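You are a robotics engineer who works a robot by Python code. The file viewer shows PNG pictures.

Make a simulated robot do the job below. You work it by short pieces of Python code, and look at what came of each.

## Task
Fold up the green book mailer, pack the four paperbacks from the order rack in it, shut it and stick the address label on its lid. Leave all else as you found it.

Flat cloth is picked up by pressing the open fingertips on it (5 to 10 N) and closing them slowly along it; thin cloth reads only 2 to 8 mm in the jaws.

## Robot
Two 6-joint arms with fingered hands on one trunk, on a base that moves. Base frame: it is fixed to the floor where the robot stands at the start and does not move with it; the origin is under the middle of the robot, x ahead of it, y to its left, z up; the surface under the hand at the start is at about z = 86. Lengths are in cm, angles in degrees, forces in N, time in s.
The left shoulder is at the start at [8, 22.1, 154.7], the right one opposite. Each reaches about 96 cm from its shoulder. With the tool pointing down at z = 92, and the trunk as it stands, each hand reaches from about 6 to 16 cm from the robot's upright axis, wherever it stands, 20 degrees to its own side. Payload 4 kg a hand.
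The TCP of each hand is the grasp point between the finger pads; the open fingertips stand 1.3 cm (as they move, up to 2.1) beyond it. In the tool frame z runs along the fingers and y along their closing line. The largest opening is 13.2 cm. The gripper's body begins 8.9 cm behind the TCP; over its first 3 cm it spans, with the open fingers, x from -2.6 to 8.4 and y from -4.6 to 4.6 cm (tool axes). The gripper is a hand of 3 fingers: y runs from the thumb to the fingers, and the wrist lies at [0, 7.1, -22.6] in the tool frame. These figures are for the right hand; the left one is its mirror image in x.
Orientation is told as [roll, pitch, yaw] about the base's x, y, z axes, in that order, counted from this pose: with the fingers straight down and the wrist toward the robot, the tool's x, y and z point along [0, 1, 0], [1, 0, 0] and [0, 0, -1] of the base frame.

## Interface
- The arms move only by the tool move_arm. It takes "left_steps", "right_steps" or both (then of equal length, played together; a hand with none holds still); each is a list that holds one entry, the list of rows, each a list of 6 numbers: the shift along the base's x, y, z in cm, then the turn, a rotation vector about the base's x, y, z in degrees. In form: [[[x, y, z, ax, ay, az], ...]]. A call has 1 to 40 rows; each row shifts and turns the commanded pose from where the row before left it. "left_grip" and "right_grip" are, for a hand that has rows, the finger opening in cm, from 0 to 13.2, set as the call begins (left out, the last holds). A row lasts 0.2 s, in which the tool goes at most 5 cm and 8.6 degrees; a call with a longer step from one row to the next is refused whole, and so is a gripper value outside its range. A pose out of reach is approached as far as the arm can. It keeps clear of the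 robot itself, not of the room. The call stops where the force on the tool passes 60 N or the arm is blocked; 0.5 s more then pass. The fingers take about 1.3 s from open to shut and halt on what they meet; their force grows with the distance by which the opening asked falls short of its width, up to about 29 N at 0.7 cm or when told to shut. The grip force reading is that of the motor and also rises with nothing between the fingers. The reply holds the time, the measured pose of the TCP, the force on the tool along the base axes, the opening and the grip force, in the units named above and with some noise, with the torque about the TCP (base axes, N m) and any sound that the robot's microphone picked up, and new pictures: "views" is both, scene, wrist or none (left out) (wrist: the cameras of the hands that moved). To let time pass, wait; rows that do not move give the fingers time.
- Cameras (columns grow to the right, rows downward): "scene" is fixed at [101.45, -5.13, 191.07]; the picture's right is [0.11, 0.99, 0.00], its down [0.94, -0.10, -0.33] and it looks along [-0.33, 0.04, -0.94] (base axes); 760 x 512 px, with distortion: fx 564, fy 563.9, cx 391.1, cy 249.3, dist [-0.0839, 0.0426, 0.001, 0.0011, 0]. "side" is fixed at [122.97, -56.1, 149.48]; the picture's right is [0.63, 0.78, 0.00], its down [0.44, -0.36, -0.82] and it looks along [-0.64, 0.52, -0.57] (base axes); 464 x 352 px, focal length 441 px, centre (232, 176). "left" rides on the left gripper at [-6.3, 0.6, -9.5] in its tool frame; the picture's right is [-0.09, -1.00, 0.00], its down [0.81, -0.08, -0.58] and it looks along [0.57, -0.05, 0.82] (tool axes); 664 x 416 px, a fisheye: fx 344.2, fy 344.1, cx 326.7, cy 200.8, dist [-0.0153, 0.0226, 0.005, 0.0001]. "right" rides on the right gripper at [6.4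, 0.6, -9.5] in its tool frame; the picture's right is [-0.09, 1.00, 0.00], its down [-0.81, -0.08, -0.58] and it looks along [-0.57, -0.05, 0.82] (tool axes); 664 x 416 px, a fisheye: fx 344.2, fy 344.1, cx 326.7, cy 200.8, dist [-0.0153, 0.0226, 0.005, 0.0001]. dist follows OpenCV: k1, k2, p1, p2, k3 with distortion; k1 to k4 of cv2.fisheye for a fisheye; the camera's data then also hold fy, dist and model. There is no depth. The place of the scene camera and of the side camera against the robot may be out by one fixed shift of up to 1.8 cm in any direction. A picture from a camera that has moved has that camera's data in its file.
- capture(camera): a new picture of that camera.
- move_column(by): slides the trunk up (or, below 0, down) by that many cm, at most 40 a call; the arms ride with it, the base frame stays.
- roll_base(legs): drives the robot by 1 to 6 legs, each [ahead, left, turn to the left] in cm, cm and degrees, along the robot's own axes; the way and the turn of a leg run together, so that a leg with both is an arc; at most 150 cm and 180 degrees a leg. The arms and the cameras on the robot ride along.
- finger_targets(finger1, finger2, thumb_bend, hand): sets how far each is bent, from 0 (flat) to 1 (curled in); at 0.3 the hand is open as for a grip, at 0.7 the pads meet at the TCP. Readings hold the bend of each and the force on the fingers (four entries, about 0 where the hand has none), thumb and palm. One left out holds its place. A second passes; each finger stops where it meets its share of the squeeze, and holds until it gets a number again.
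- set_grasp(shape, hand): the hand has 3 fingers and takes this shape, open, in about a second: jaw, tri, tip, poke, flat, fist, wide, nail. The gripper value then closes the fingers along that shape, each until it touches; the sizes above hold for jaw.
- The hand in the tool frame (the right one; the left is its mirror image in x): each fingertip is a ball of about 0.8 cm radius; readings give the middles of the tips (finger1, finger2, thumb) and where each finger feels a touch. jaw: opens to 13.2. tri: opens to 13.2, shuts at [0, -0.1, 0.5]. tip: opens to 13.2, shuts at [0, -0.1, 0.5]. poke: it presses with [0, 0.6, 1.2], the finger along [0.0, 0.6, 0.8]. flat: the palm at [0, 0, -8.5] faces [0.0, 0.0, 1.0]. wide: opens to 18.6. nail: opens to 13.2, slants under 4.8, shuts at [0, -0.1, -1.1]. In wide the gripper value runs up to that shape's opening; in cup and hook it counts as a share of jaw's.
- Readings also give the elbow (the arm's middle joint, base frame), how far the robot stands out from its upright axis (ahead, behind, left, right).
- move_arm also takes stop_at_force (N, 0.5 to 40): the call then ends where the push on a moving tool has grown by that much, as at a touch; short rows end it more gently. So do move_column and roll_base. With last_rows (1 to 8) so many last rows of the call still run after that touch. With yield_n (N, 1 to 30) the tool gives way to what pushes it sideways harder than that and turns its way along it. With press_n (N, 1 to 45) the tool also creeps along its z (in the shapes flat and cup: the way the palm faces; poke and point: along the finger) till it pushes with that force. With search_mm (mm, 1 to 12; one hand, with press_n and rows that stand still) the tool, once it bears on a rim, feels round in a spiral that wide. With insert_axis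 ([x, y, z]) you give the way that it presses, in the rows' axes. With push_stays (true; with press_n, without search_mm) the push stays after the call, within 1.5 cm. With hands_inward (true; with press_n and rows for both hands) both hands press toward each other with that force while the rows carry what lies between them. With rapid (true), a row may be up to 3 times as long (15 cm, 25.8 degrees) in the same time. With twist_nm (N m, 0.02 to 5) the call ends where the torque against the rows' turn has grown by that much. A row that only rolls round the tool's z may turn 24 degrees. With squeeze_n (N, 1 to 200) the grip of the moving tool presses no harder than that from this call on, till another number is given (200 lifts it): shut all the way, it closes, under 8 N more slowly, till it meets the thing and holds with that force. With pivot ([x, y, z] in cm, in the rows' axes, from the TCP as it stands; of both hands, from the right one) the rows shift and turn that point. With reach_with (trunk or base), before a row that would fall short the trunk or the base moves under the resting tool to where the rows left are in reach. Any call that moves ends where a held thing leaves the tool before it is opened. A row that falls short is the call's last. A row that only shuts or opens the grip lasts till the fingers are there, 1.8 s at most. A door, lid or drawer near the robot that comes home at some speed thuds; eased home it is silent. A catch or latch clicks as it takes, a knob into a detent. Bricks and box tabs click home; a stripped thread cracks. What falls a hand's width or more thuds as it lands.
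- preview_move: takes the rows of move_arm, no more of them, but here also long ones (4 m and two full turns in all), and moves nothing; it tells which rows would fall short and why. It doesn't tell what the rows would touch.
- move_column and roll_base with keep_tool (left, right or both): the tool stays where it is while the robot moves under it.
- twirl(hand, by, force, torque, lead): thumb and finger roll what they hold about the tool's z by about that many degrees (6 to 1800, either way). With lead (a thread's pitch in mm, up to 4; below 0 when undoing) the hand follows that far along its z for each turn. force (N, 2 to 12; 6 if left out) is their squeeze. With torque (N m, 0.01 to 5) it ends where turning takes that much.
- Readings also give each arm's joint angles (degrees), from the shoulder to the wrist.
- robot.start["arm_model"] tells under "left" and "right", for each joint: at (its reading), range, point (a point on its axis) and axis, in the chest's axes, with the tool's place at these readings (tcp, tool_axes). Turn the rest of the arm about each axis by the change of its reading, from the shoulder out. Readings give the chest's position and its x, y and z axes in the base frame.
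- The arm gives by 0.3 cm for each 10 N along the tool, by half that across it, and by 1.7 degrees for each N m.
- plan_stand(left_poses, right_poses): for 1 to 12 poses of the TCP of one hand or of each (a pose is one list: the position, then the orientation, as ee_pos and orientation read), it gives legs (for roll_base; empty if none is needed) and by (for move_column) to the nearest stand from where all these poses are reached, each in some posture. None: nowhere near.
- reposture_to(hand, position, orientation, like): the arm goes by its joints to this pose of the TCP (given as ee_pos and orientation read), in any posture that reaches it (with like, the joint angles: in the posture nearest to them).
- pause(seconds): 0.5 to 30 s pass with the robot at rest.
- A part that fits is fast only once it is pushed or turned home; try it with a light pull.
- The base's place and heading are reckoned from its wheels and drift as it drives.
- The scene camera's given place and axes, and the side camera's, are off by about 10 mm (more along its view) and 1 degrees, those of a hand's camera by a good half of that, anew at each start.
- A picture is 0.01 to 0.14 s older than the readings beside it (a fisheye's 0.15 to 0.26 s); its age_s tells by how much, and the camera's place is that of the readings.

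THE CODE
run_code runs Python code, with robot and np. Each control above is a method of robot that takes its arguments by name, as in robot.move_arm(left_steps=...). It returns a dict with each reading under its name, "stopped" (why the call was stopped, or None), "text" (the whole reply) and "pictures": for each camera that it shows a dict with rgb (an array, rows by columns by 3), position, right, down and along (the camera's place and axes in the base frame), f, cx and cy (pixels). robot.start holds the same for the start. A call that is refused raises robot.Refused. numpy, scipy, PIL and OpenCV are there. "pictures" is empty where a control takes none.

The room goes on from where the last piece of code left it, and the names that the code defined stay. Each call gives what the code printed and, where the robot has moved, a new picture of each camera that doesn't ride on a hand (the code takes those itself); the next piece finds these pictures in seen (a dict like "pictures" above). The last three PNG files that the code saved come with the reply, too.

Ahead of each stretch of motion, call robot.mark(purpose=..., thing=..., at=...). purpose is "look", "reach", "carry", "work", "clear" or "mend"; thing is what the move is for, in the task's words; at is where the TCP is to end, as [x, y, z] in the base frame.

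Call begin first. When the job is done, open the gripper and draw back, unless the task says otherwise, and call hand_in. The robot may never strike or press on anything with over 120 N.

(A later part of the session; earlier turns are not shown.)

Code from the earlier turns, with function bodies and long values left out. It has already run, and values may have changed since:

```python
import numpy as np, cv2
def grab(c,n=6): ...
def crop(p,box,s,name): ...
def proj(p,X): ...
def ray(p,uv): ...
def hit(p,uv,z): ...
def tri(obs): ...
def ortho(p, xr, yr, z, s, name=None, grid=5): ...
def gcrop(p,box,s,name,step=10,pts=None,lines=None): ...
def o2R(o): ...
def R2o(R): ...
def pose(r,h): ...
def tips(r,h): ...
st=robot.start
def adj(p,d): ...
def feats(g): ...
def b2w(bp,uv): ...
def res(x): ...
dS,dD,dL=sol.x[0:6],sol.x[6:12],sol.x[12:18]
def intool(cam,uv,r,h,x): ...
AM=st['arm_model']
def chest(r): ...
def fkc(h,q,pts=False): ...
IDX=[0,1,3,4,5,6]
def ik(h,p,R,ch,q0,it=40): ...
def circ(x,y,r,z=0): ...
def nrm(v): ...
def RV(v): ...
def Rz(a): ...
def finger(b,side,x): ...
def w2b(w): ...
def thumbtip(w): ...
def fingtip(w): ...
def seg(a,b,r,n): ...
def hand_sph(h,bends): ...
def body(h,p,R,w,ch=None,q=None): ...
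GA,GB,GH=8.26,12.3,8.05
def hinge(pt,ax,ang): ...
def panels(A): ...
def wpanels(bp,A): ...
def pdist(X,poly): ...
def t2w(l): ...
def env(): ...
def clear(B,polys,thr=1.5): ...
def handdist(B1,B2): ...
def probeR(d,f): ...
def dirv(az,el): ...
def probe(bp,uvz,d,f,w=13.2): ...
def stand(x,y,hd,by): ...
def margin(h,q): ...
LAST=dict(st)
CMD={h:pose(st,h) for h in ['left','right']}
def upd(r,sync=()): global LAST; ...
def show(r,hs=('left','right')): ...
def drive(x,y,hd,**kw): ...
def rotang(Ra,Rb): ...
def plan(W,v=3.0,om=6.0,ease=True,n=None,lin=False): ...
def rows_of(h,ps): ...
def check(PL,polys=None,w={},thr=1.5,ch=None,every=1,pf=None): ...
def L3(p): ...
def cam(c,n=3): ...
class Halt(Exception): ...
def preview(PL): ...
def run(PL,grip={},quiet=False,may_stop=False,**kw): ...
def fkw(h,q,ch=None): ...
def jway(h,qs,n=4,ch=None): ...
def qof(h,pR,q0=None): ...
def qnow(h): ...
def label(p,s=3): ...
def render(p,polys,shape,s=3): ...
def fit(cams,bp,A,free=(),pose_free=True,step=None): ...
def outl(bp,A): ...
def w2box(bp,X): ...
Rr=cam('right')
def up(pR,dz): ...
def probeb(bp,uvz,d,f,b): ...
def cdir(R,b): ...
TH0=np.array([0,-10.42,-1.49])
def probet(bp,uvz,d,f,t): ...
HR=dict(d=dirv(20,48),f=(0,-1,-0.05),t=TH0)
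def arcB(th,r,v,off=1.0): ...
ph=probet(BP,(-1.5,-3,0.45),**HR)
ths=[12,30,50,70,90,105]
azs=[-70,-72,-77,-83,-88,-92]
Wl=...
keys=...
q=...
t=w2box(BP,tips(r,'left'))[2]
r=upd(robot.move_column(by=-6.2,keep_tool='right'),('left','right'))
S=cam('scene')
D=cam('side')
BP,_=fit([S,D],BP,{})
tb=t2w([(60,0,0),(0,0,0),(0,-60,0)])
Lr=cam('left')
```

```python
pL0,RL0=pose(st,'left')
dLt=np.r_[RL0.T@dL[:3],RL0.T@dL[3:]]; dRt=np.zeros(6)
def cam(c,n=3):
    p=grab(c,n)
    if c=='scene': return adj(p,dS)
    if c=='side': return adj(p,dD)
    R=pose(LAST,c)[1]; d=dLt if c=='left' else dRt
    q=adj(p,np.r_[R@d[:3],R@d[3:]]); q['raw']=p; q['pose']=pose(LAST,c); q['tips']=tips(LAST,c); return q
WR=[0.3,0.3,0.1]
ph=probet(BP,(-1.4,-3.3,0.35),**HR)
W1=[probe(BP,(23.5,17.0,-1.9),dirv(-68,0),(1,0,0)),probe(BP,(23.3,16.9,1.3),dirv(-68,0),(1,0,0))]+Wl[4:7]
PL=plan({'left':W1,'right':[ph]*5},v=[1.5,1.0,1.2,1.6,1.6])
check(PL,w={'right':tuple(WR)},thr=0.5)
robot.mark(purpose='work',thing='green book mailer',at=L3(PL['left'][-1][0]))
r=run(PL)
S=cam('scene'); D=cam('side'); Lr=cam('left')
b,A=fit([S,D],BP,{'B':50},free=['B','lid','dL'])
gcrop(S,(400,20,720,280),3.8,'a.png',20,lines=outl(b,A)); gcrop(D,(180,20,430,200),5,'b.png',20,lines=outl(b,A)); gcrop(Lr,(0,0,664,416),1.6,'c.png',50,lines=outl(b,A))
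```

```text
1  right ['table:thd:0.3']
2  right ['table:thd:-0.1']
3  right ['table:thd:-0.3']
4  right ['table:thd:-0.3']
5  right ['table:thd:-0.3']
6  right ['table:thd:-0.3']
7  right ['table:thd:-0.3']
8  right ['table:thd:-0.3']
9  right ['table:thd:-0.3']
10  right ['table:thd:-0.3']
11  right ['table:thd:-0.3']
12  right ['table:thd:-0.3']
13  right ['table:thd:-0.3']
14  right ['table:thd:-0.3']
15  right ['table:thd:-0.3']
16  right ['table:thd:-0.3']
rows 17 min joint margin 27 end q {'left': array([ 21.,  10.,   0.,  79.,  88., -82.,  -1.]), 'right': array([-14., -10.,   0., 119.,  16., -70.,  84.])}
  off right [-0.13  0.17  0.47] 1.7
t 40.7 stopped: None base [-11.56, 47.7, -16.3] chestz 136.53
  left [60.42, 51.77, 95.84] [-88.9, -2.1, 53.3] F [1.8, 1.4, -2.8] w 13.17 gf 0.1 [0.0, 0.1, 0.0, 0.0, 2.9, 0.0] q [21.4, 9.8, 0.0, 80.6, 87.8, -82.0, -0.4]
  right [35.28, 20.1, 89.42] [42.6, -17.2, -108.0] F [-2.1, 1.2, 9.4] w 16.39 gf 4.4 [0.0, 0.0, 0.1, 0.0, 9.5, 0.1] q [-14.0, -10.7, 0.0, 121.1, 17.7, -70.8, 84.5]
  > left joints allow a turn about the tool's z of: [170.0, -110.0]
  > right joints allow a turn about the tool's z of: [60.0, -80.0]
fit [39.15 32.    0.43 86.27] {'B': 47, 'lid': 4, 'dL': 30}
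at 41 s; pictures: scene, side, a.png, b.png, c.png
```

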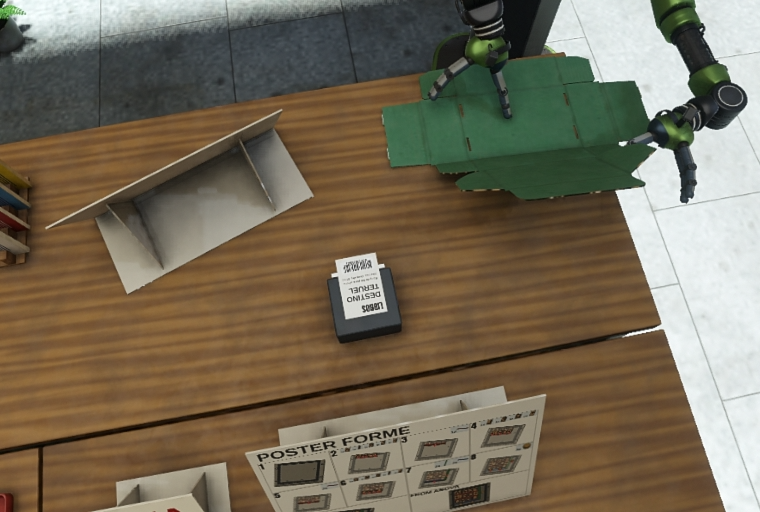

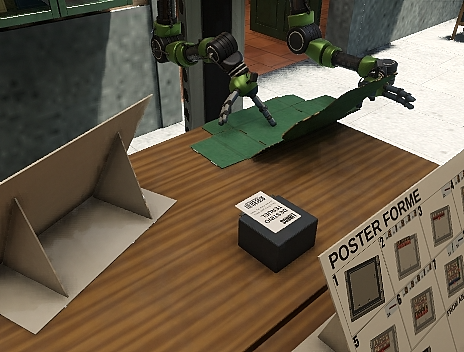

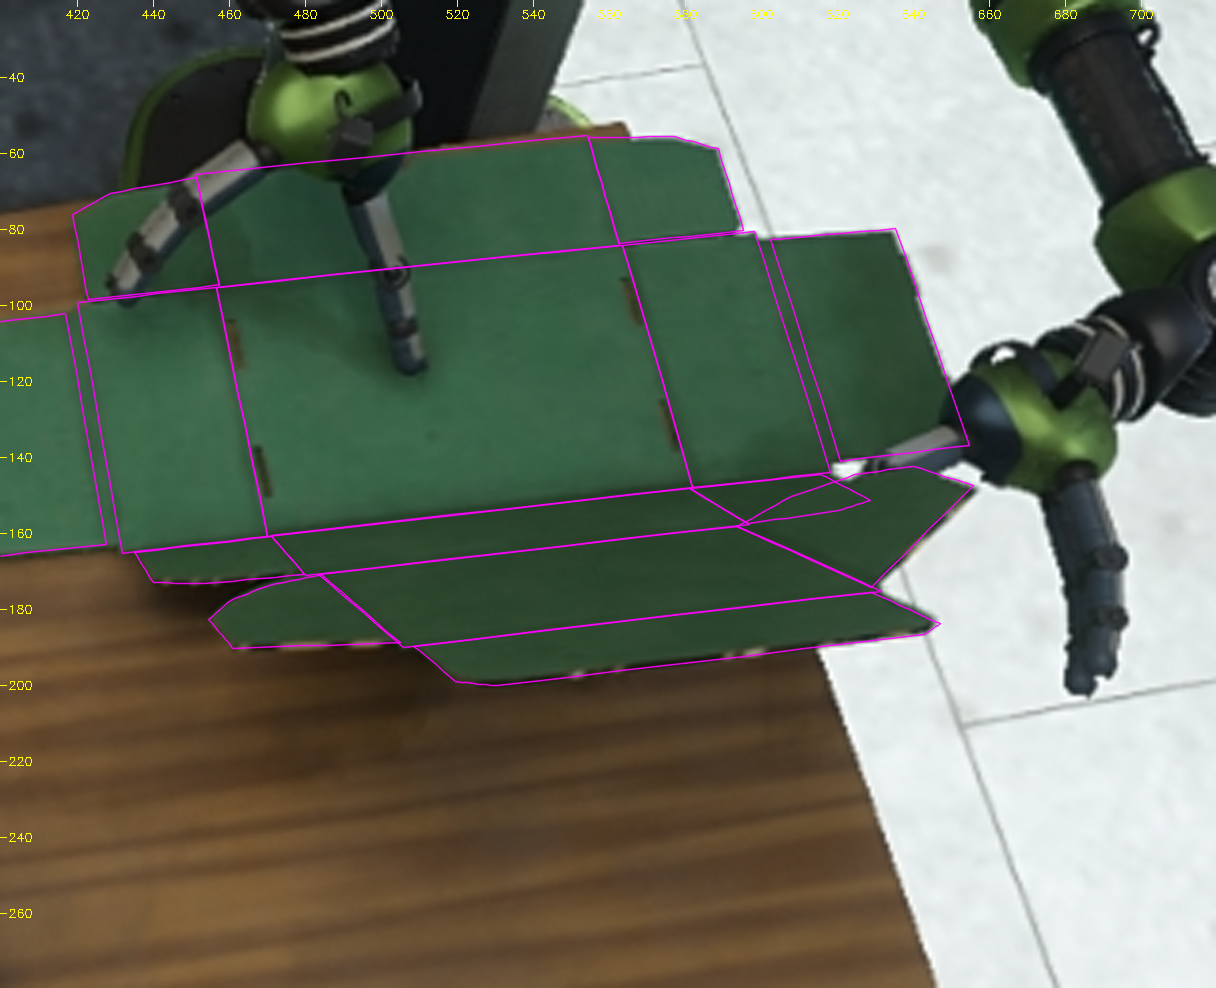

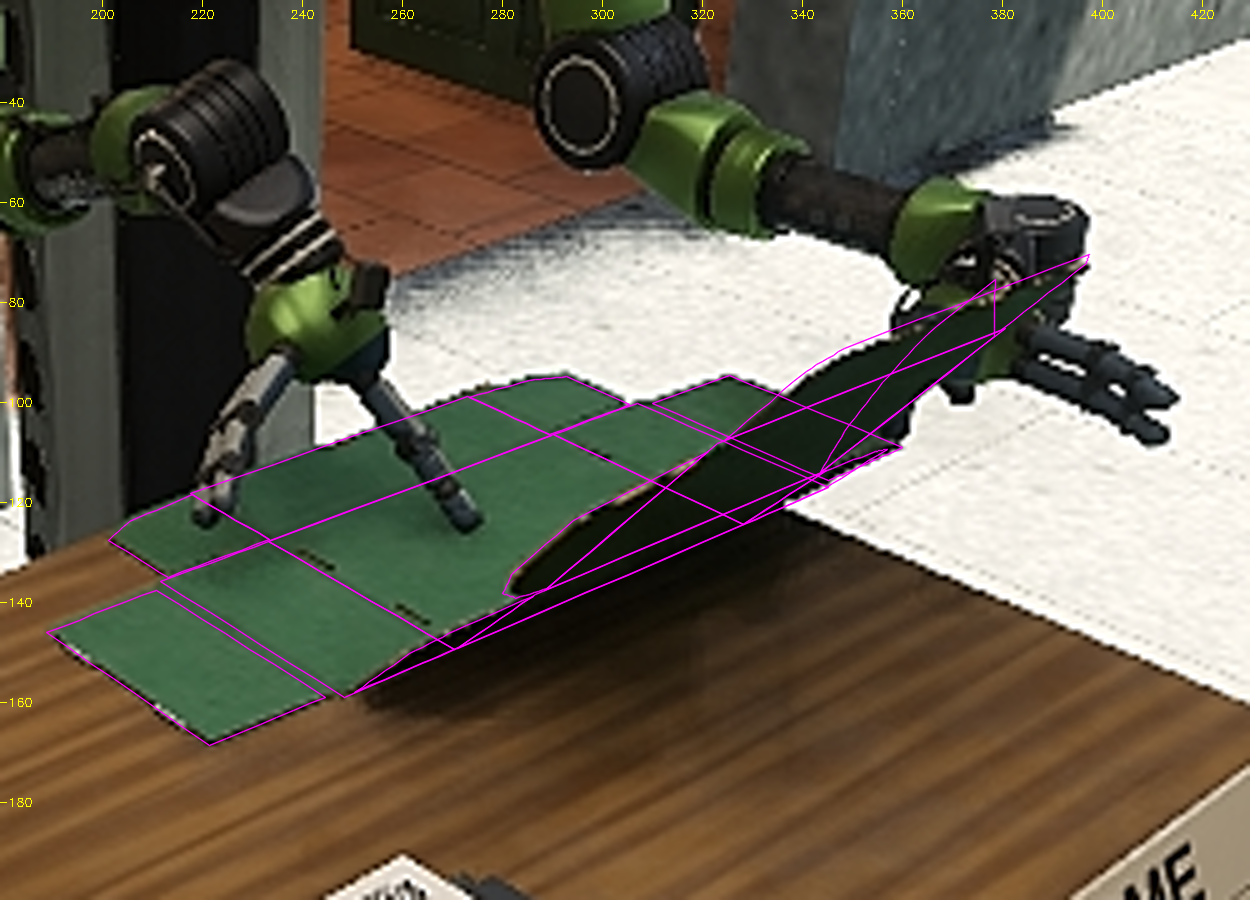

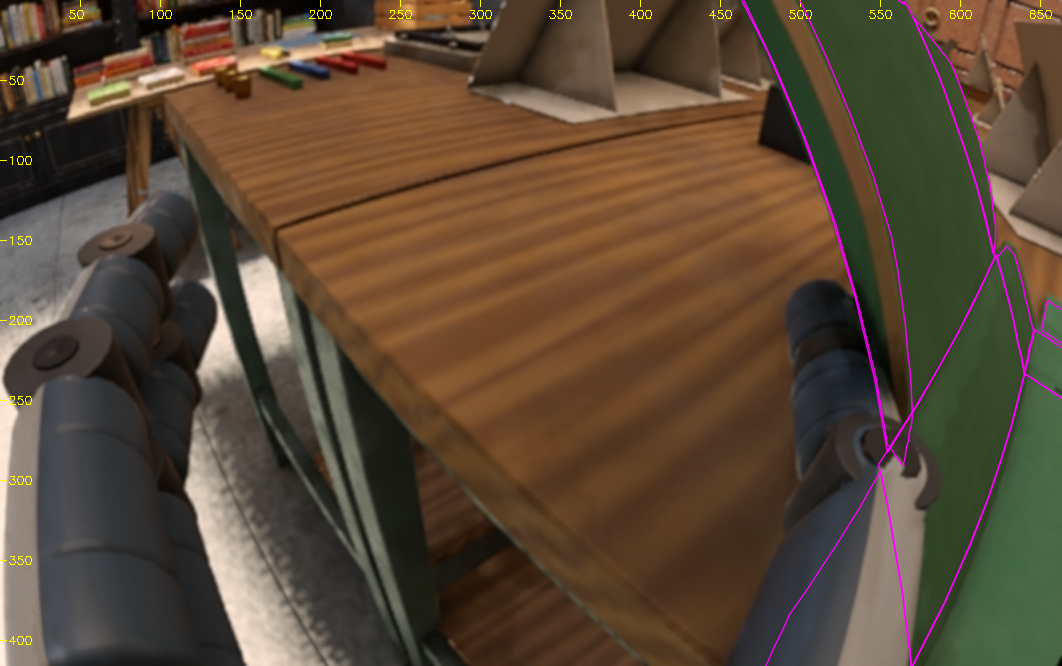

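```python
BP=b.copy()
ph=up(CMD['right'],-0.4)
W2=[probe(BP,arcB(t,r_,12.0),dirv(a,e),(1,0,0)) for t,a,r_,e in [(52,-79,12.8,2),(70,-84,12.5,4),(90,-90,12.3,7),(110,-95,12.2,10)]]
PL=plan({'left':W2,'right':[ph]*4},v=[0.6,1.5,1.5,1.2])
WR=(0.3,0.3,0.1)
check(PL,w={'right':WR},thr=-1)
print(clear(body('right',*ph,WR,chest(LAST),qnow('right')),wpanels(BP,{'B':112,'lid':5}),3))
r=run(PL)
S=cam('scene'); D=cam('side')
b1,A1=fit([S,D],BP,{'B':108,'lid':4,'dL':25},free=['B','lid','dL'])
gcrop(D,(170,0,400,180),4,'a.png',20,lines=outl(b1,A1))
PL=plan({'left':[probe(BP,arcB(95,12.3,12.3),dirv(-90,8),(1,0,0)),probe(BP,arcB(72,12.5,12.5),dirv(-85,5),(1,0,0))]},v=1.5)
r=run(PL)
S=cam('scene'); D=cam('side'); Lr=cam('left')
b,A=fit([S,D],b1,{'B':85,'lid':0,'dL':10},free=['B','lid','dL'])
gcrop(D,(170,0,400,180),4,'b.png',20,lines=outl(b,A)); gcrop(Lr,(0,0,664,416),1.6,'c.png',50,lines=outl(b,A))
```

```text
rows 13 min joint margin 13 end q {'left': array([  22.,    5.,    0.,   97.,   82., -102.,   11.]), 'right': array([-14., -10.,   0., 119.,  16., -70.,  84.])}
['base:thd:-0.7', 'SR:f2d:2.7']
  off right [-0.02  0.49  0.58] 2.6
t 44.2 stopped: None base [-11.56, 47.71, -16.3] chestz 136.58
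  left [49.92, 48.8, 98.93] [-81.7, -5.6, 34.9] F [0.9, -0.6, 1.6] w 13.17 gf 0.1 [0.1, 0.0, 0.0, 0.1, 1.6, 0.0] q [22.1, 4.1, 0.0, 98.2, 82.4, -102.6, 11.3]
  right [35.39, 20.42, 89.13] [42.6, -16.4, -107.5] F [-1.7, 3.6, 10.9] w 15.91 gf 5.0 [0.1, 0.0, 0.0, 0.0, 10.8, 0.0] q [-13.6, -10.8, 0.0, 120.7, 19.0, -70.3, 83.8]
  > left joints allow a turn about the tool's z of: [180.0, -150.0]
  > right joints allow a turn about the tool's z of: [60.0, -80.0]
fit [38.61 31.6   3.1  86.27] {'B': 100, 'lid': 9, 'dL': 18}
t 46.4 stopped: None base [-11.56, 47.69, -16.4] chestz 136.57
  left [56.98, 50.29, 98.29] [-86.1, -3.6, 44.6] F [-0.2, 1.6, 0.0] w 13.17 gf 0.1 [0.1, 0.1, 0.0, 0.0, 0.5, 0.0] q [21.9, 9.0, 0.0, 87.9, 84.9, -91.7, 6.5]
  > left joints allow a turn about the tool's z of: [180.0, -140.0]
fit [38.7  31.56  3.1  86.27] {'B': 69, 'lid': 4, 'dL': 16}
at 46 s; pictures: scene, side, a.png, b.png, c.png
```

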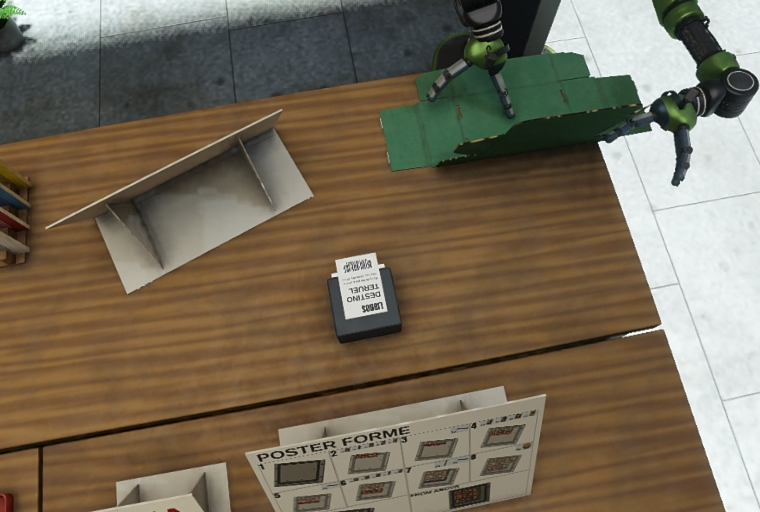

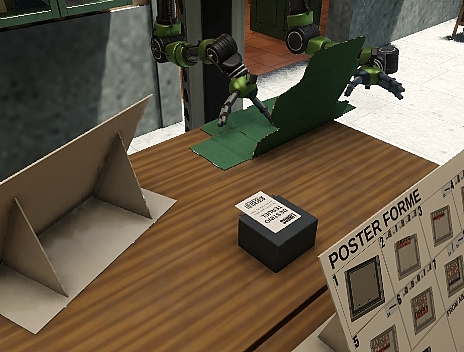

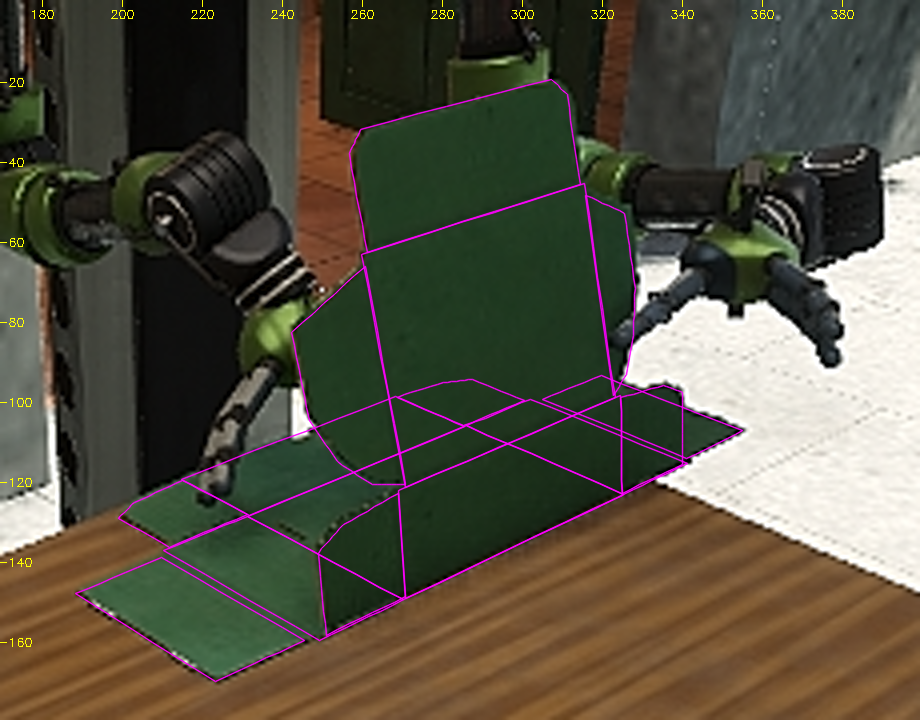

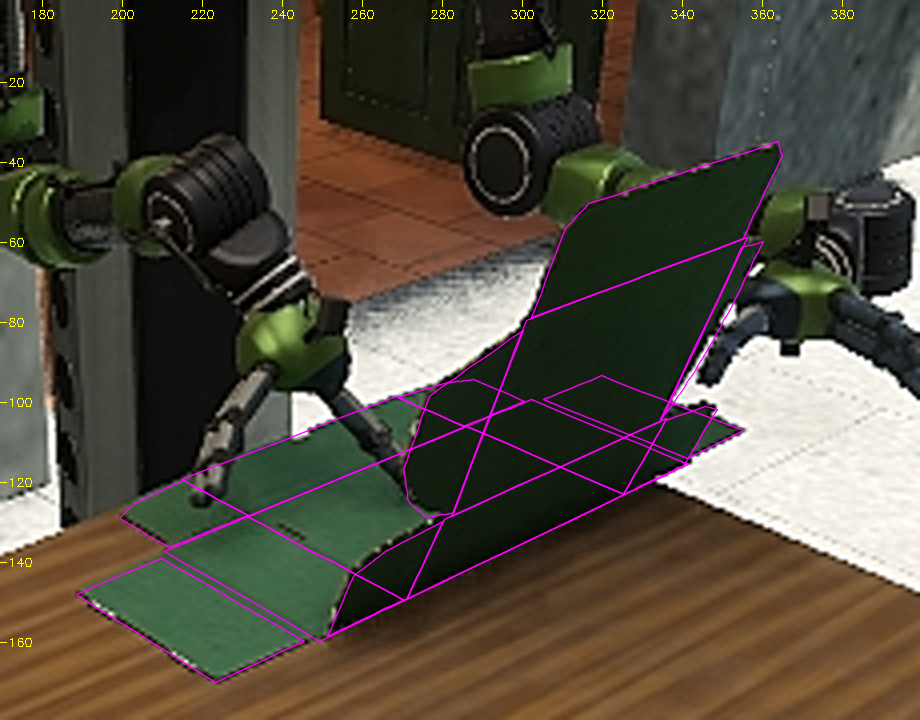

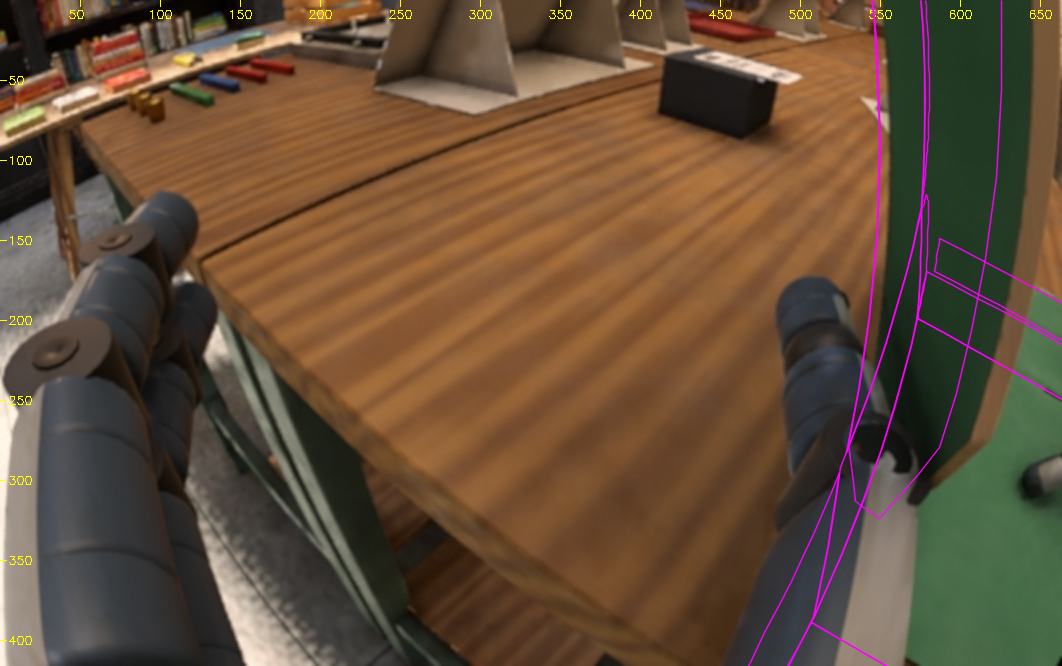

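```python
BP=b.copy()
HR2=dict(d=dirv(15,38),f=(0.12,-1,0.1),t=TH0)
ph=probet(BP,(-5.3,-2.0,0.3),**HR2)
q=qof('right',ph); print(q,[clear(body('right',*ph,WR,chest(LAST),q),wpanels(BP,{'B':bb,'lid':9}),3) for bb in (125,132,140)])
W2=[probe(BP,arcB(t,r_,11.8),dirv(a,e),(1,0,0)) for t,a,r_,e in [(92,-90,12,8),(115,-93,11.7,14),(138,-93,11.5,20)]]
hm=probet(BP,(-4,-2,0.6),dirv(17,41),(0.08,-1,0.05),TH0)
PL=plan({'left':W2,'right':[up(ph,0.15),ph,ph]},v=[1.2,1.5,1.2])
check(PL,w={'right':WR},thr=-1)
print(clear(body('left',*W2[-1],13.2,chest(LAST),qof('left',W2[-1])),wpanels(BP,{'B':132,'lid':9,'dL':30}),2))
```

```text
[-11.93 -22.77   0.   123.79  22.24 -53.55  62.76] [['base:thd:-0.6', 'F:thm:1.2'], ['base:thd:-0.6', 'F:thm:1.2', 'lid:cam:0.4', 'tuck:cam:0.4'], ['base:thd:-0.6', 'F:thm:1.2', 'lid:cam:-0.9', 'tuck:cam:-0.9', 'dR:f1m:2.7']]
rows 13 min joint margin 16 end q {'left': array([ 20.,  -7.,   0., 112.,  71., -99.,  14.]), 'right': array([-12., -23.,   0., 124.,  22., -54.,  63.])}
['lid:thd:-0.3', 'dL:thd:-0.3']
at 46 s; pictures: none, as the robot has not moved
```

```python
W2[-1]=probe(BP,arcB(140,11.3,11.8),dirv(-93,20),(1,0,0))
PL=plan({'left':W2,'right':[up(ph,0.15),ph,ph]},v=[1.2,1.5,1.2])
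PL={h:PL[h]+[PL[h][-1]]*3 for h in PL}
robot.mark(purpose='work',thing='green book mailer',at=L3(PL['left'][-1][0]))
r=run(PL)
S=cam('scene'); D=cam('side')
b1,A1=fit([S,D],BP,{'B':130,'lid':8,'dL':25},free=['B','lid','dL'])
gcrop(D,(170,0,400,180),4,'a.png',20,lines=outl(b1,A1))
PL=plan({'left':[probe(BP,arcB(112,11.8,13),dirv(-90,12),(1,0,0)),probe(BP,arcB(78,11,16),dirv(-88,10),(1,0,0))]},v=1.8)
r=run(PL)
S=cam('scene'); D=cam('side'); Lr=cam('left')
b,A=fit([S,D],b1,{'B':90,'lid':3,'dL':15},free=['B','lid','dL'])
gcrop(D,(170,0,400,180),4,'b.png',20,lines=outl(b,A)); gcrop(Lr,(0,0,664,416),1.6,'c.png',50,lines=outl(b,A))
```

```text
off right [ 0.02 -0.07  0.37] 1.4
t 50.2 stopped: None base [-11.56, 47.69, -16.4] chestz 136.57
  left [43.61, 48.15, 96.02] [-73.7, -11.6, 38.2] F [2.3, 1.3, 1.9] w 13.18 gf 0.2 [0.1, 0.0, 0.0, 0.0, 2.4, 0.0] q [19.8, -8.2, 0.0, 112.5, 71.6, -98.5, 13.5]
  right [32.15, 19.32, 90.26] [58.9, -21.4, -105.5] F [-0.4, -3.4, 7.7] w 16.67 gf 3.5 [0.0, 0.0, 0.0, 0.0, 7.3, 0.0] q [-11.2, -23.3, 0.0, 124.7, 23.9, -53.4, 62.3]
  > left joints allow a turn about the tool's z of: [190.0, -160.0]
  > right joints allow a turn about the tool's z of: [230.0, -360.0]
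fit [35.77 31.6  10.78 86.27] {'B': 118, 'lid': 7, 'dL': 16}
t 53.0 stopped: None base [-11.56, 47.69, -16.4] chestz 136.57
  left [54.45, 53.58, 97.9] [-82.4, -6.9, 44.2] F [0.3, 0.5, -0.3] w 13.12 gf 0.1 [0.0, 0.0, 0.1, 0.0, 0.1, 0.1] q [26.6, 5.8, 0.0, 94.0, 80.8, -97.4, 8.2]
  > left joints allow a turn about the tool's z of: [180.0, -160.0]
fit [35.89 31.47 10.64 86.27] {'B': 76, 'lid': 3, 'dL': 28}
at 53 s; pictures: scene, side, a.png, b.png, c.png
```

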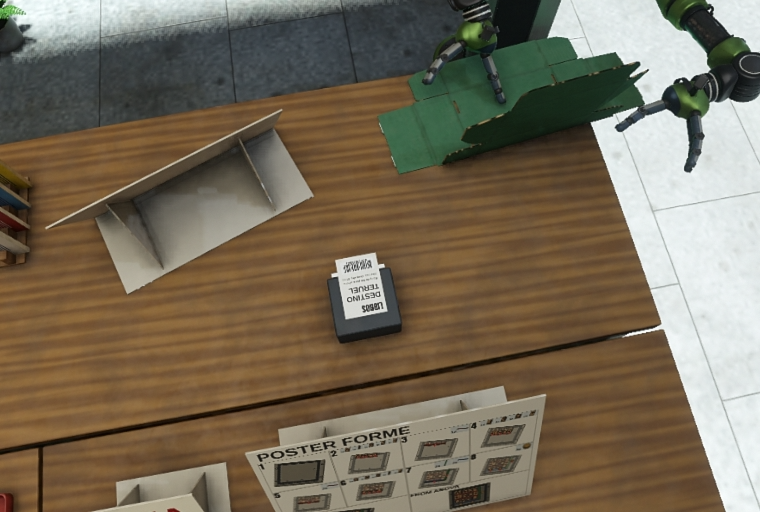

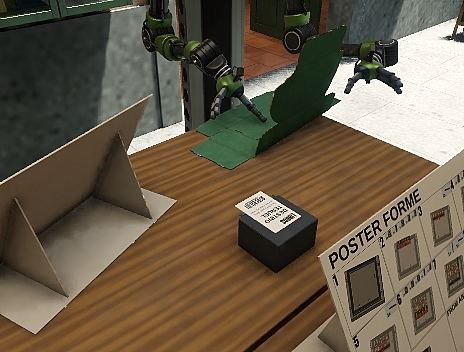

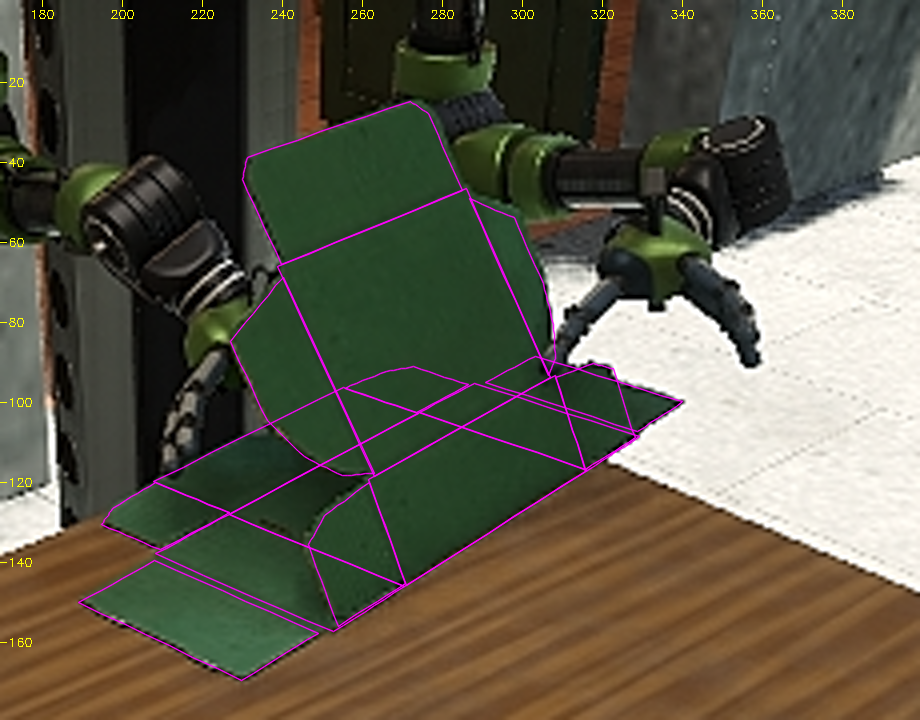

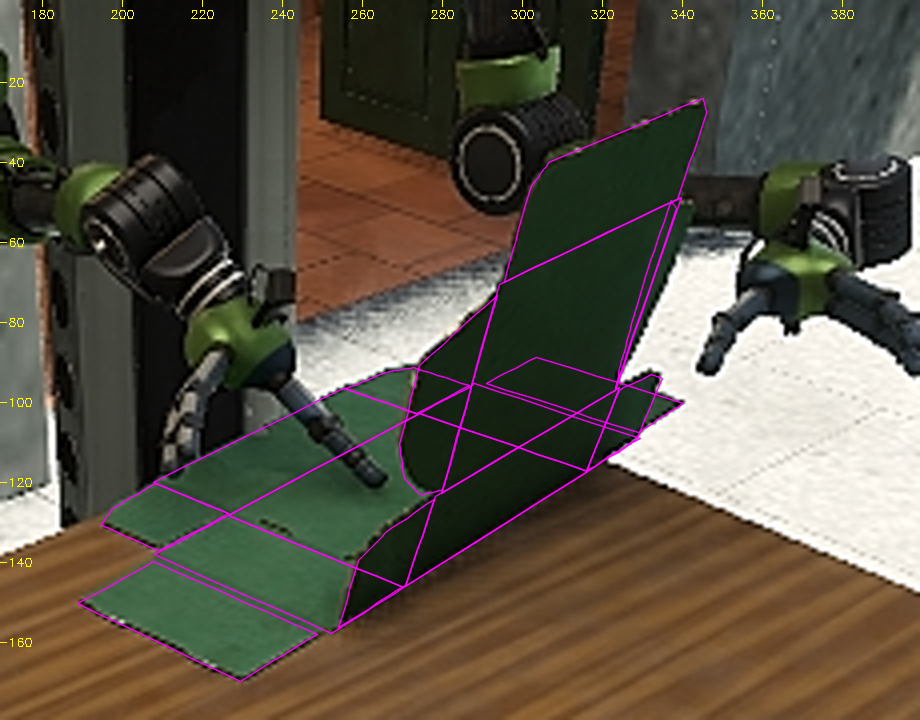

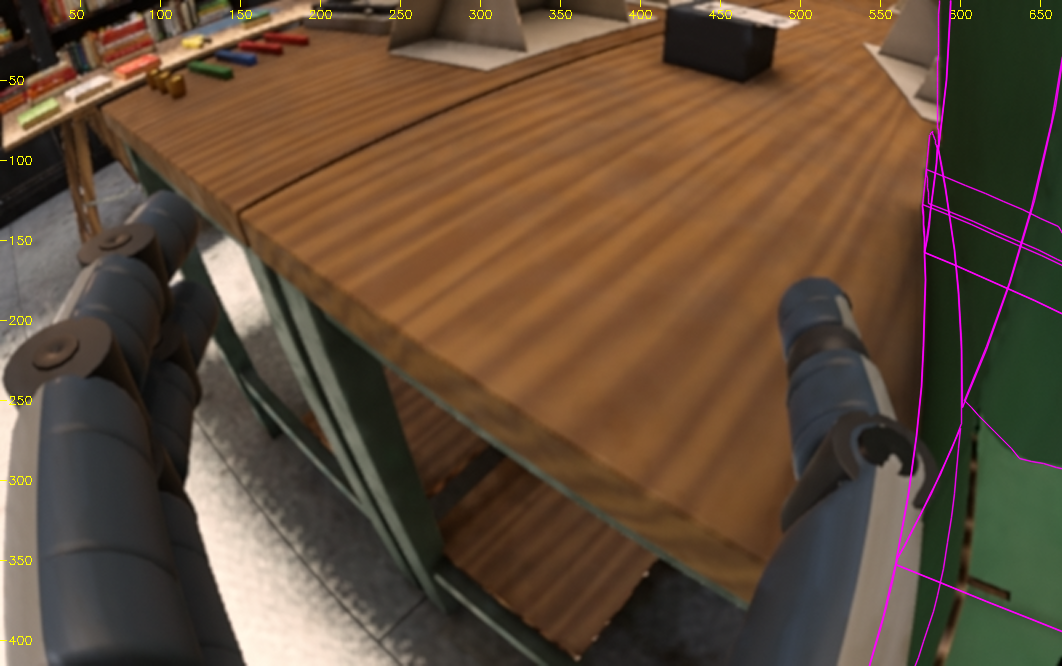

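```python
BP=b.copy(); print(w2box(BP,tips(LAST,'right')[2]),w2box(BP,t2w([(0,0,0),(30,0,0),(0,-24,0)])))
ph=up(CMD['right'],-0.6)
W2=[probe(BP,arcB(t,r_,v,1.2),dirv(a,e),(1,0,0.1)) for t,a,r_,v,e in [(80,-98,11.3,12.5,14),(100,-102,11.2,10,22),(120,-102,11.0,8.5,30),(140,-100,11.0,8.0,34)]]
q=LAST['left_joint angles']
for W_,t in zip(W2,[77,97,115,133]):
    q,e=ik('left',*W_,chest(LAST),q); print(t,np.round(q),round(e,2),clear(body('left',*W_,13.2,chest(LAST),q),{**env(),**wpanels(BP,{'B':t,'lid':7,'dL':28})},1.5))
print(clear(body('right',*ph,WR,chest(LAST),qnow('right')),wpanels(BP,{'B':133,'lid':7}),3))
```

```text
[[-2.64 -1.75  0.94]] [[-10.72  17.41  -0.22]
 [ 19.04  13.66  -0.22]
 [-13.72  -6.4   -0.22]]
77 [ 24.   1.   0. 103.  78. -99.   8.] 0.0 ['lid:thd:0.7', 'dL:thd:0.7']
97 [  18.   -1.    0.  111.   70. -101.   17.] 0.01 ['lid:thm:-0.3', 'dL:thm:-0.2']
115 [  11.   -5.    0.  120.   61. -100.   24.] 0.01 ['lid:thm:-0.4', 'dL:thm:-0.3']
133 [  7. -11.   0. 124.  55. -96.  26.] 0.0 ['lid:thd:-0.6', 'dL:thm:0.1']
['base:thd:-0.8', 'F:thp:2.2', 'lid:cam:-0.3', 'tuck:cam:0.7']
at 53 s; pictures: none, as the robot has not moved
```

```python
PL=plan({'left':W2,'right':[ph]*4},v=[1.6,1.5,1.5,1.2])
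PL={h:PL[h]+[PL[h][-1]]*3 for h in PL}
robot.mark(purpose='work',thing='green book mailer',at=L3(PL['left'][-1][0]))
r=run(PL)
S=cam('scene'); D=cam('side')
b1,A1=fit([S,D],BP,{'B':130,'lid':8,'dL':25},free=['B','lid','dL'])
gcrop(D,(170,0,400,180),4,'a.png',20,lines=outl(b1,A1))
if A1['B']>126:
    PL=plan({'left':[probe(b1,arcB(112,11.5,11.5,1.2),dirv(-100,25),(1,0,0.1)),probe(b1,arcB(86,11,17,1.2),dirv(-92,18),(1,0,0.1))]},v=1.8)
    robot.mark(purpose='clear',thing='green book mailer',at=L3(PL['left'][-1][0]))
    r=run(PL)
    S=cam('scene'); D=cam('side'); Lr=cam('left')
    b,A=fit([S,D],b1,{'B':90,'lid':3,'dL':25},free=['B','lid','dL'])
    gcrop(D,(170,0,400,180),4,'b.png',20,lines=outl(b,A)); gcrop(Lr,(0,0,664,416),1.6,'c.png',50,lines=outl(b,A))
```

```text
off left [0.12 0.04 0.25] 0.4
  off right [-0.09  0.24  0.71] 3.0
t 57.3 stopped: None base [-11.56, 47.7, -16.3] chestz 136.61
  left [40.54, 43.84, 97.31] [-62.4, -20.2, 35.8] F [6.5, 3.8, 4.4] w 13.12 gf 0.0 [0.0, 0.1, 0.0, 0.1, 8.0, 0.1] q [6.5, -10.8, 0.0, 125.1, 55.3, -95.6, 26.4]
  right [32.04, 19.63, 90.0] [59.2, -19.8, -105.3] F [-0.9, 0.3, 12.9] w 16.16 gf 7.3 [0.0, 0.0, 0.0, 0.0, 13.9, 0.1] q [-10.6, -23.7, 0.0, 124.3, 26.5, -52.5, 60.8]
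  > left joints allow a turn about the tool's z of: [210.0, -130.0]
  > right joints allow a turn about the tool's z of: [60.0, -290.0]
fit [35.77 31.37 10.89 86.27] {'B': 132, 'lid': 6, 'dL': 14}
t 60.9 stopped: None base [-11.57, 47.7, -16.3] chestz 136.54
  left [47.19, 55.57, 99.22] [-78.9, -15.2, 46.4] F [0.5, 0.7, 0.6] w 13.22 gf 0.1 [0.0, 0.1, 0.0, 0.1, 0.0, 0.0] q [30.1, -5.6, 0.0, 112.8, 74.0, -100.3, 9.9]
  > left joints allow a turn about the tool's z of: [180.0, -160.0]
fit [35.67 31.65 11.55 86.27] {'B': 96, 'lid': 7, 'dL': 16}
at 61 s; pictures: scene, side, a.png, b.png, c.png
```

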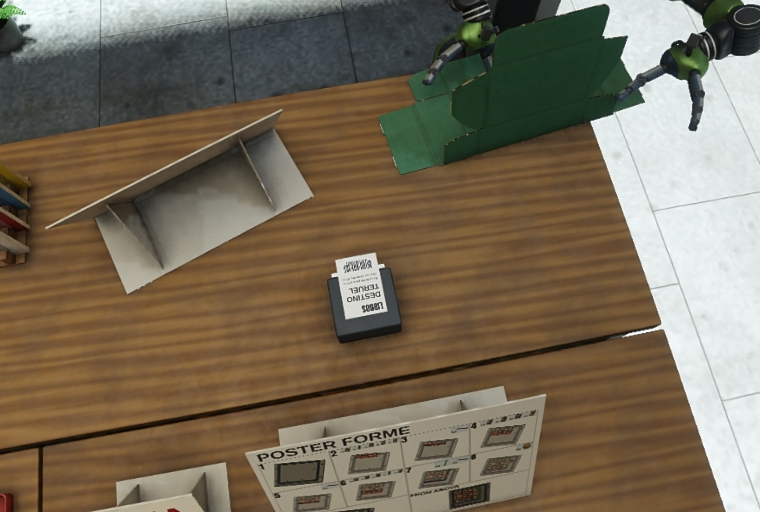

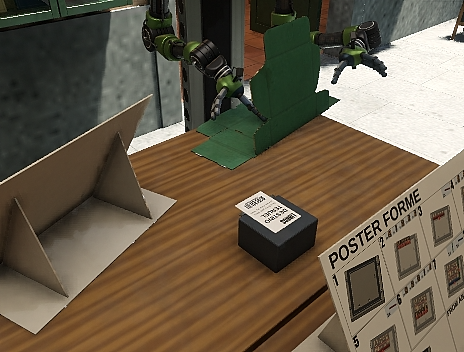

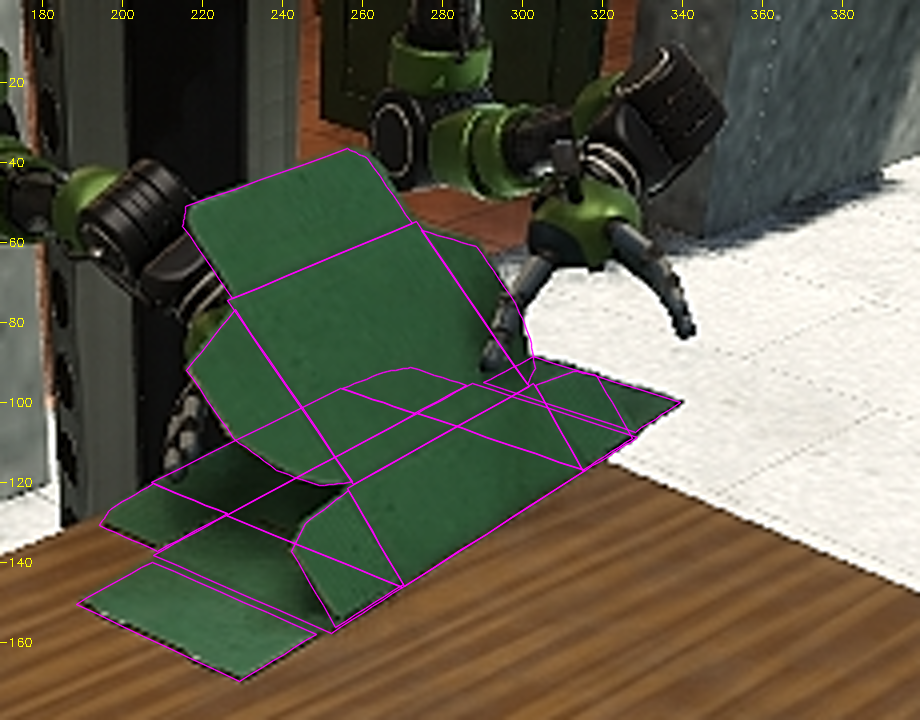

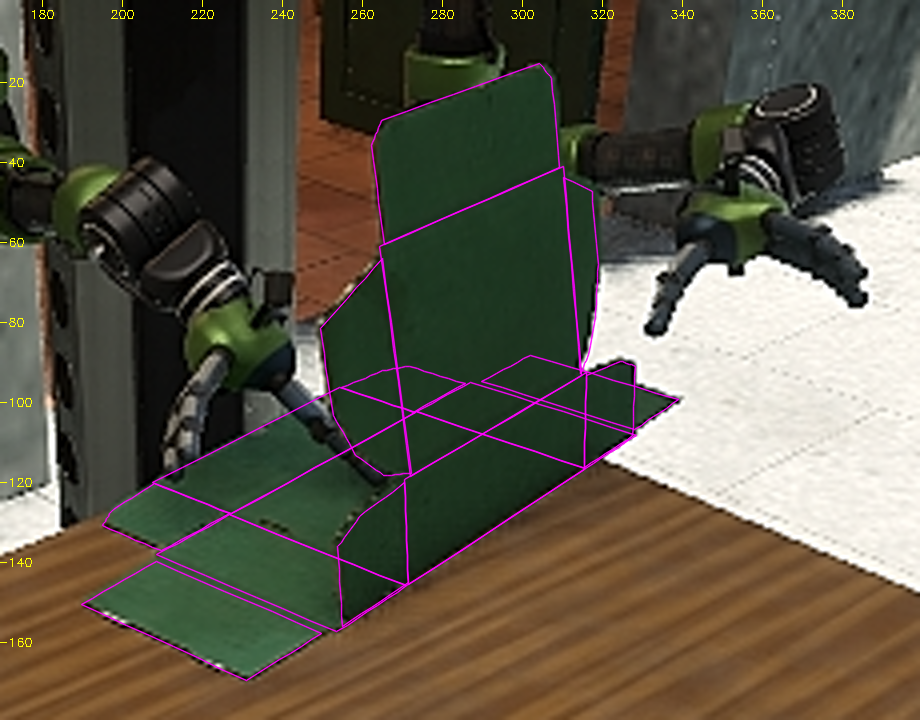

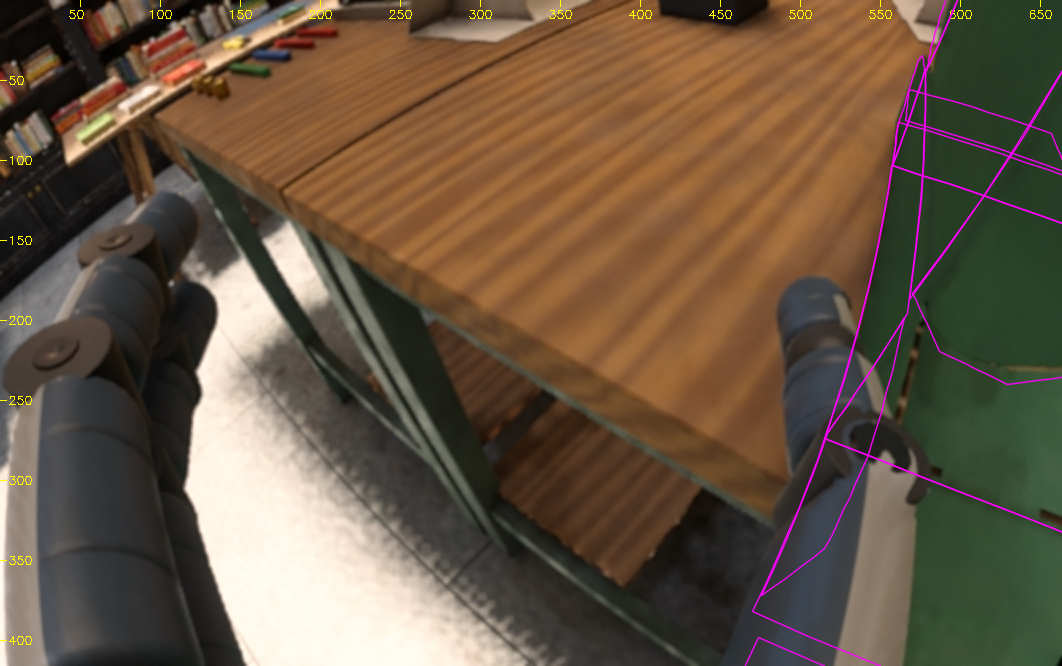

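```python
BP=np.array([35.7,31.5,11.2,86.27]); A={'B':95,'lid':7,'dL':18}
def arcE(phi,r,z,tu,sv,off=1.0):
    # tu=+1 back, -1 front; sv=+1 left, -1 right
    t=np.radians(phi); return (tu*(8.1-r*np.sin(t)+off*np.cos(t)),sv*(12.1+r*np.cos(t)+off*np.sin(t)),z)
def trace(h,Ws,As,w=13.2,thr=1.5,bp=None,ch=None,q=None,other=None):
    q=LAST[h+'_joint angles'] if q is None else q; ch=ch or chest(LAST); o='right' if h=='left' else 'left'
    Bo=other if other is not None else body(o,*CMD[o],WW[o],chest(LAST),LAST[o+'_joint angles'])
    for i,(W_,a) in enumerate(zip(Ws,As)):
        q,e=ik(h,*W_,ch,q,80); ww=w[i] if isinstance(w,list) else w; B=body(h,*W_,ww,ch,q)
        print(i,np.round(q),round(e,2),clear(B,{**env(),**wpanels(BP if bp is None else bp,{**A,**a})},thr),handdist(B,Bo))
WW={'left':13.2,'right':WR}
phs=[0,0,30,60,90,122]
W3=[probe(BP,(11,17.8,6.5),dirv(-90,20),(1,0,0.1)),probe(BP,arcE(0,5.6,3.3,1,1,1.9),dirv(-90,20),(1,0,0.1))]+[probe(BP,arcE(p_,5.6,3.0,1,1),dirv(a,20),(1,0,0.1)) for p_,a in zip(phs[2:],[-88,-80,-70,-62])]
trace('left',W3,[{'eBL':p_} for p_ in phs])
```

```text
0 [ 31.  -6.   0. 107.  71. -97.   4.] 0.0 ['eBL:thm:1.4'] thd-thd:22.5
1 [ 31.  -8.   0. 103.  70. -96.  -1.] 0.0 ['eBL:thm:-0.1'] thd-thd:21.4
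2 [ 31. -15.   0. 109.  70. -93.  -2.] 0.0 ['eBL:thm:0.1'] thd-thd:19.3
3 [ 25. -24.   0. 116.  69. -80.  -3.] 0.01 ['eBL:thd:0.3'] thd-thd:16.8
4 [ 10. -31.   0. 120.  66. -55.   0.] 0.0 ['eBL:thd:0.2'] thd-thd:13.9
5 [ -8. -32.   0. 119.  54. -32.  15.] 0.0 ['eBL:thd:0.1'] thd-thd:11.2
at 61 s; pictures: none, as the robot has not moved
```

```python
PL=plan({'left':W3},v=[1.8,1.5,1.3,1.3,1.3,1.1],om=5)
PL={h:PL[h]+[PL[h][-1]]*2 for h in PL}
robot.mark(purpose='work',thing='green book mailer',at=L3(PL['left'][-1][0]))
r=run(PL)
def views(bp,A,which='LRD',boxS=(400,0,700,200),boxD=(170,0,400,180)):
    global S,D,Lr,Rr
    out=[]
    for k,n in zip(which,'abc'):
        ls=outl(bp,A) if A is not None else None
        if k=='L': Lr=cam('left'); gcrop(gam(Lr),(0,0,664,416),1.8,n+'.png',50,lines=ls)
        if k=='R': Rr=cam('right'); gcrop(gam(Rr),(0,0,664,416),1.8,n+'.png',50,lines=ls)
        if k=='S': S=cam('scene'); gcrop(gam(S),boxS,4,n+'.png',20,lines=ls)
        if k=='D': D=cam('side'); gcrop(gam(D),boxD,4.5,n+'.png',20,lines=ls)
def gam(p,g=0.75):
    q=dict(p); q['rgb']=np.clip(255*(p['rgb']/255.)**g,0,255).astype(np.uint8); return q
views(BP,{**A,'eBL':122})
```

```text
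left hand would fall short: row 12, 13, 14, 15, 16, 17, 18 (row 12: the arm would meet the robot's body; short by 0.7 cm and 2.0 degrees; another posture of the arm reaches the last pose; with reach_with the robot looks for a place from which the rows are in reach)
left fingertips at the last pose, as now bent (base frame): [[40.1, 54.2, 96.6], [40.2, 55.3, 94.4], [36.5, 41.7, 89.2]]
Traceback (most recent call last):
  File "code36", line 5, in <module>
    r=run(PL)
  File "code15", line 9, in run
    if 'every row is in reach' not in t: print(t); raise Halt('preview')
                                                   ^^^^^^^^^^^^^^^^^^^^^
Halt: preview
at 61 s; pictures: scene, side
```

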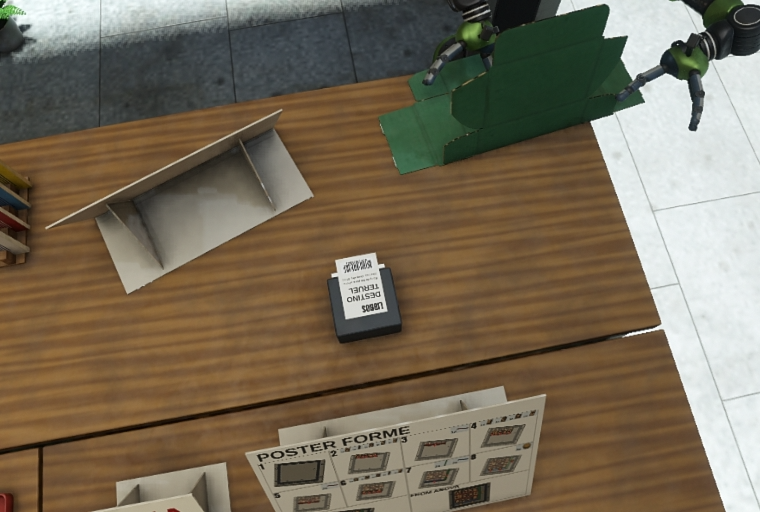

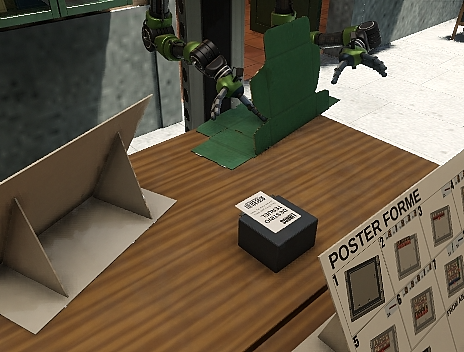

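```python
def views(bp,A,which='LRD',boxS=(400,0,700,200),boxD=(170,0,400,180)):
    global S,D,Lr,Rr
    for k,n in zip(which,'abc'):
        ls=outl(bp,A) if A is not None else None
        if k=='L': Lr=cam('left'); gcrop(gam(Lr),(0,0,664,416),1.8,n+'.png',50,lines=ls)
        if k=='R': Rr=cam('right'); gcrop(gam(Rr),(0,0,664,416),1.8,n+'.png',50,lines=ls)
        if k=='S': S=cam('scene'); gcrop(gam(S),boxS,4,n+'.png',20,lines=ls)
        if k=='D': D=cam('side'); gcrop(gam(D),boxD,4.5,n+'.png',20,lines=ls)
def gam(p,g=0.75):
    q=dict(p); q['rgb']=np.clip(255*(p['rgb']/255.)**g,0,255).astype(np.uint8); return q
def margin(h,q):
    lim=np.array(AM[h]['range'],float); m=np.minimum(q-lim[:,0],lim[:,1]-q)[IDX].min()
    e=fkc(h,q,True)[2][3]; d=np.hypot(max(e[0]+2,0),max(abs(e[1])-9,0))-9.0
    return min(m,5*d)
def mind(B,polys,skip=()):
    c,r,n=B; m=np.array([not x.startswith(skip) for x in n]) if skip else np.ones(len(r),bool)
    return min(float((pdist(c[m],pl)-r[m]).min()) for pl in polys)
def rollR(d,roll):
    d=nrm(d); f0=nrm(np.array([0,0,1.])-d[2]*d); return probeR(d,RV(d*roll)@f0)
def prb(bp,uvz,az,el,roll,t):
    R=Rz(bp[2])@rollR(dirv(az,el),roll); return b2w(bp,uvz)[0]-R@np.array(t),R
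obst=[]
for F in (60,90,110,130): P_=wpanels(BP,{**A,'F':F}); obst+=[P_['F'],P_['eFR']]
P_=wpanels(BP,{**A,'B':98}); obst+=[P_[k] for k in ('B','lid','tuck','dR','eBR','SR','IR')]
out=[]
for u in (0,1.5):
  for az in (40,55,70,85):
    for el in (50,60,70):
      for roll in range(-180,180,30):
        p,R=prb(BP,(u,-3,0.8),az,el,roll,TH0); B=body('right',p,R,WR)
        out.append((round(mind(B,obst),1),round(rotang(R,CMD['right'][1])),u,az,el,roll,cdir(R,0.1)[1]))
out=[o for o in out if o[0]>1.5]; 
for o in sorted(out,key=lambda o:o[1]-8*o[0])[:14]: print(o)
```

```text
(1.7, 153, 0, 85, 50, 0, np.float64(0.65))
(1.7, 160, 1.5, 55, 60, -30, np.float64(0.45))
(2.2, 164, 1.5, 55, 70, -30, np.float64(0.31))
(2.2, 168, 1.5, 55, 70, -60, np.float64(0.18))
(2.3, 172, 1.5, 70, 60, -30, np.float64(0.45))
(1.9, 180, 1.5, 40, 70, -60, np.float64(0.18))
at 61 s; pictures: none, as the robot has not moved
```

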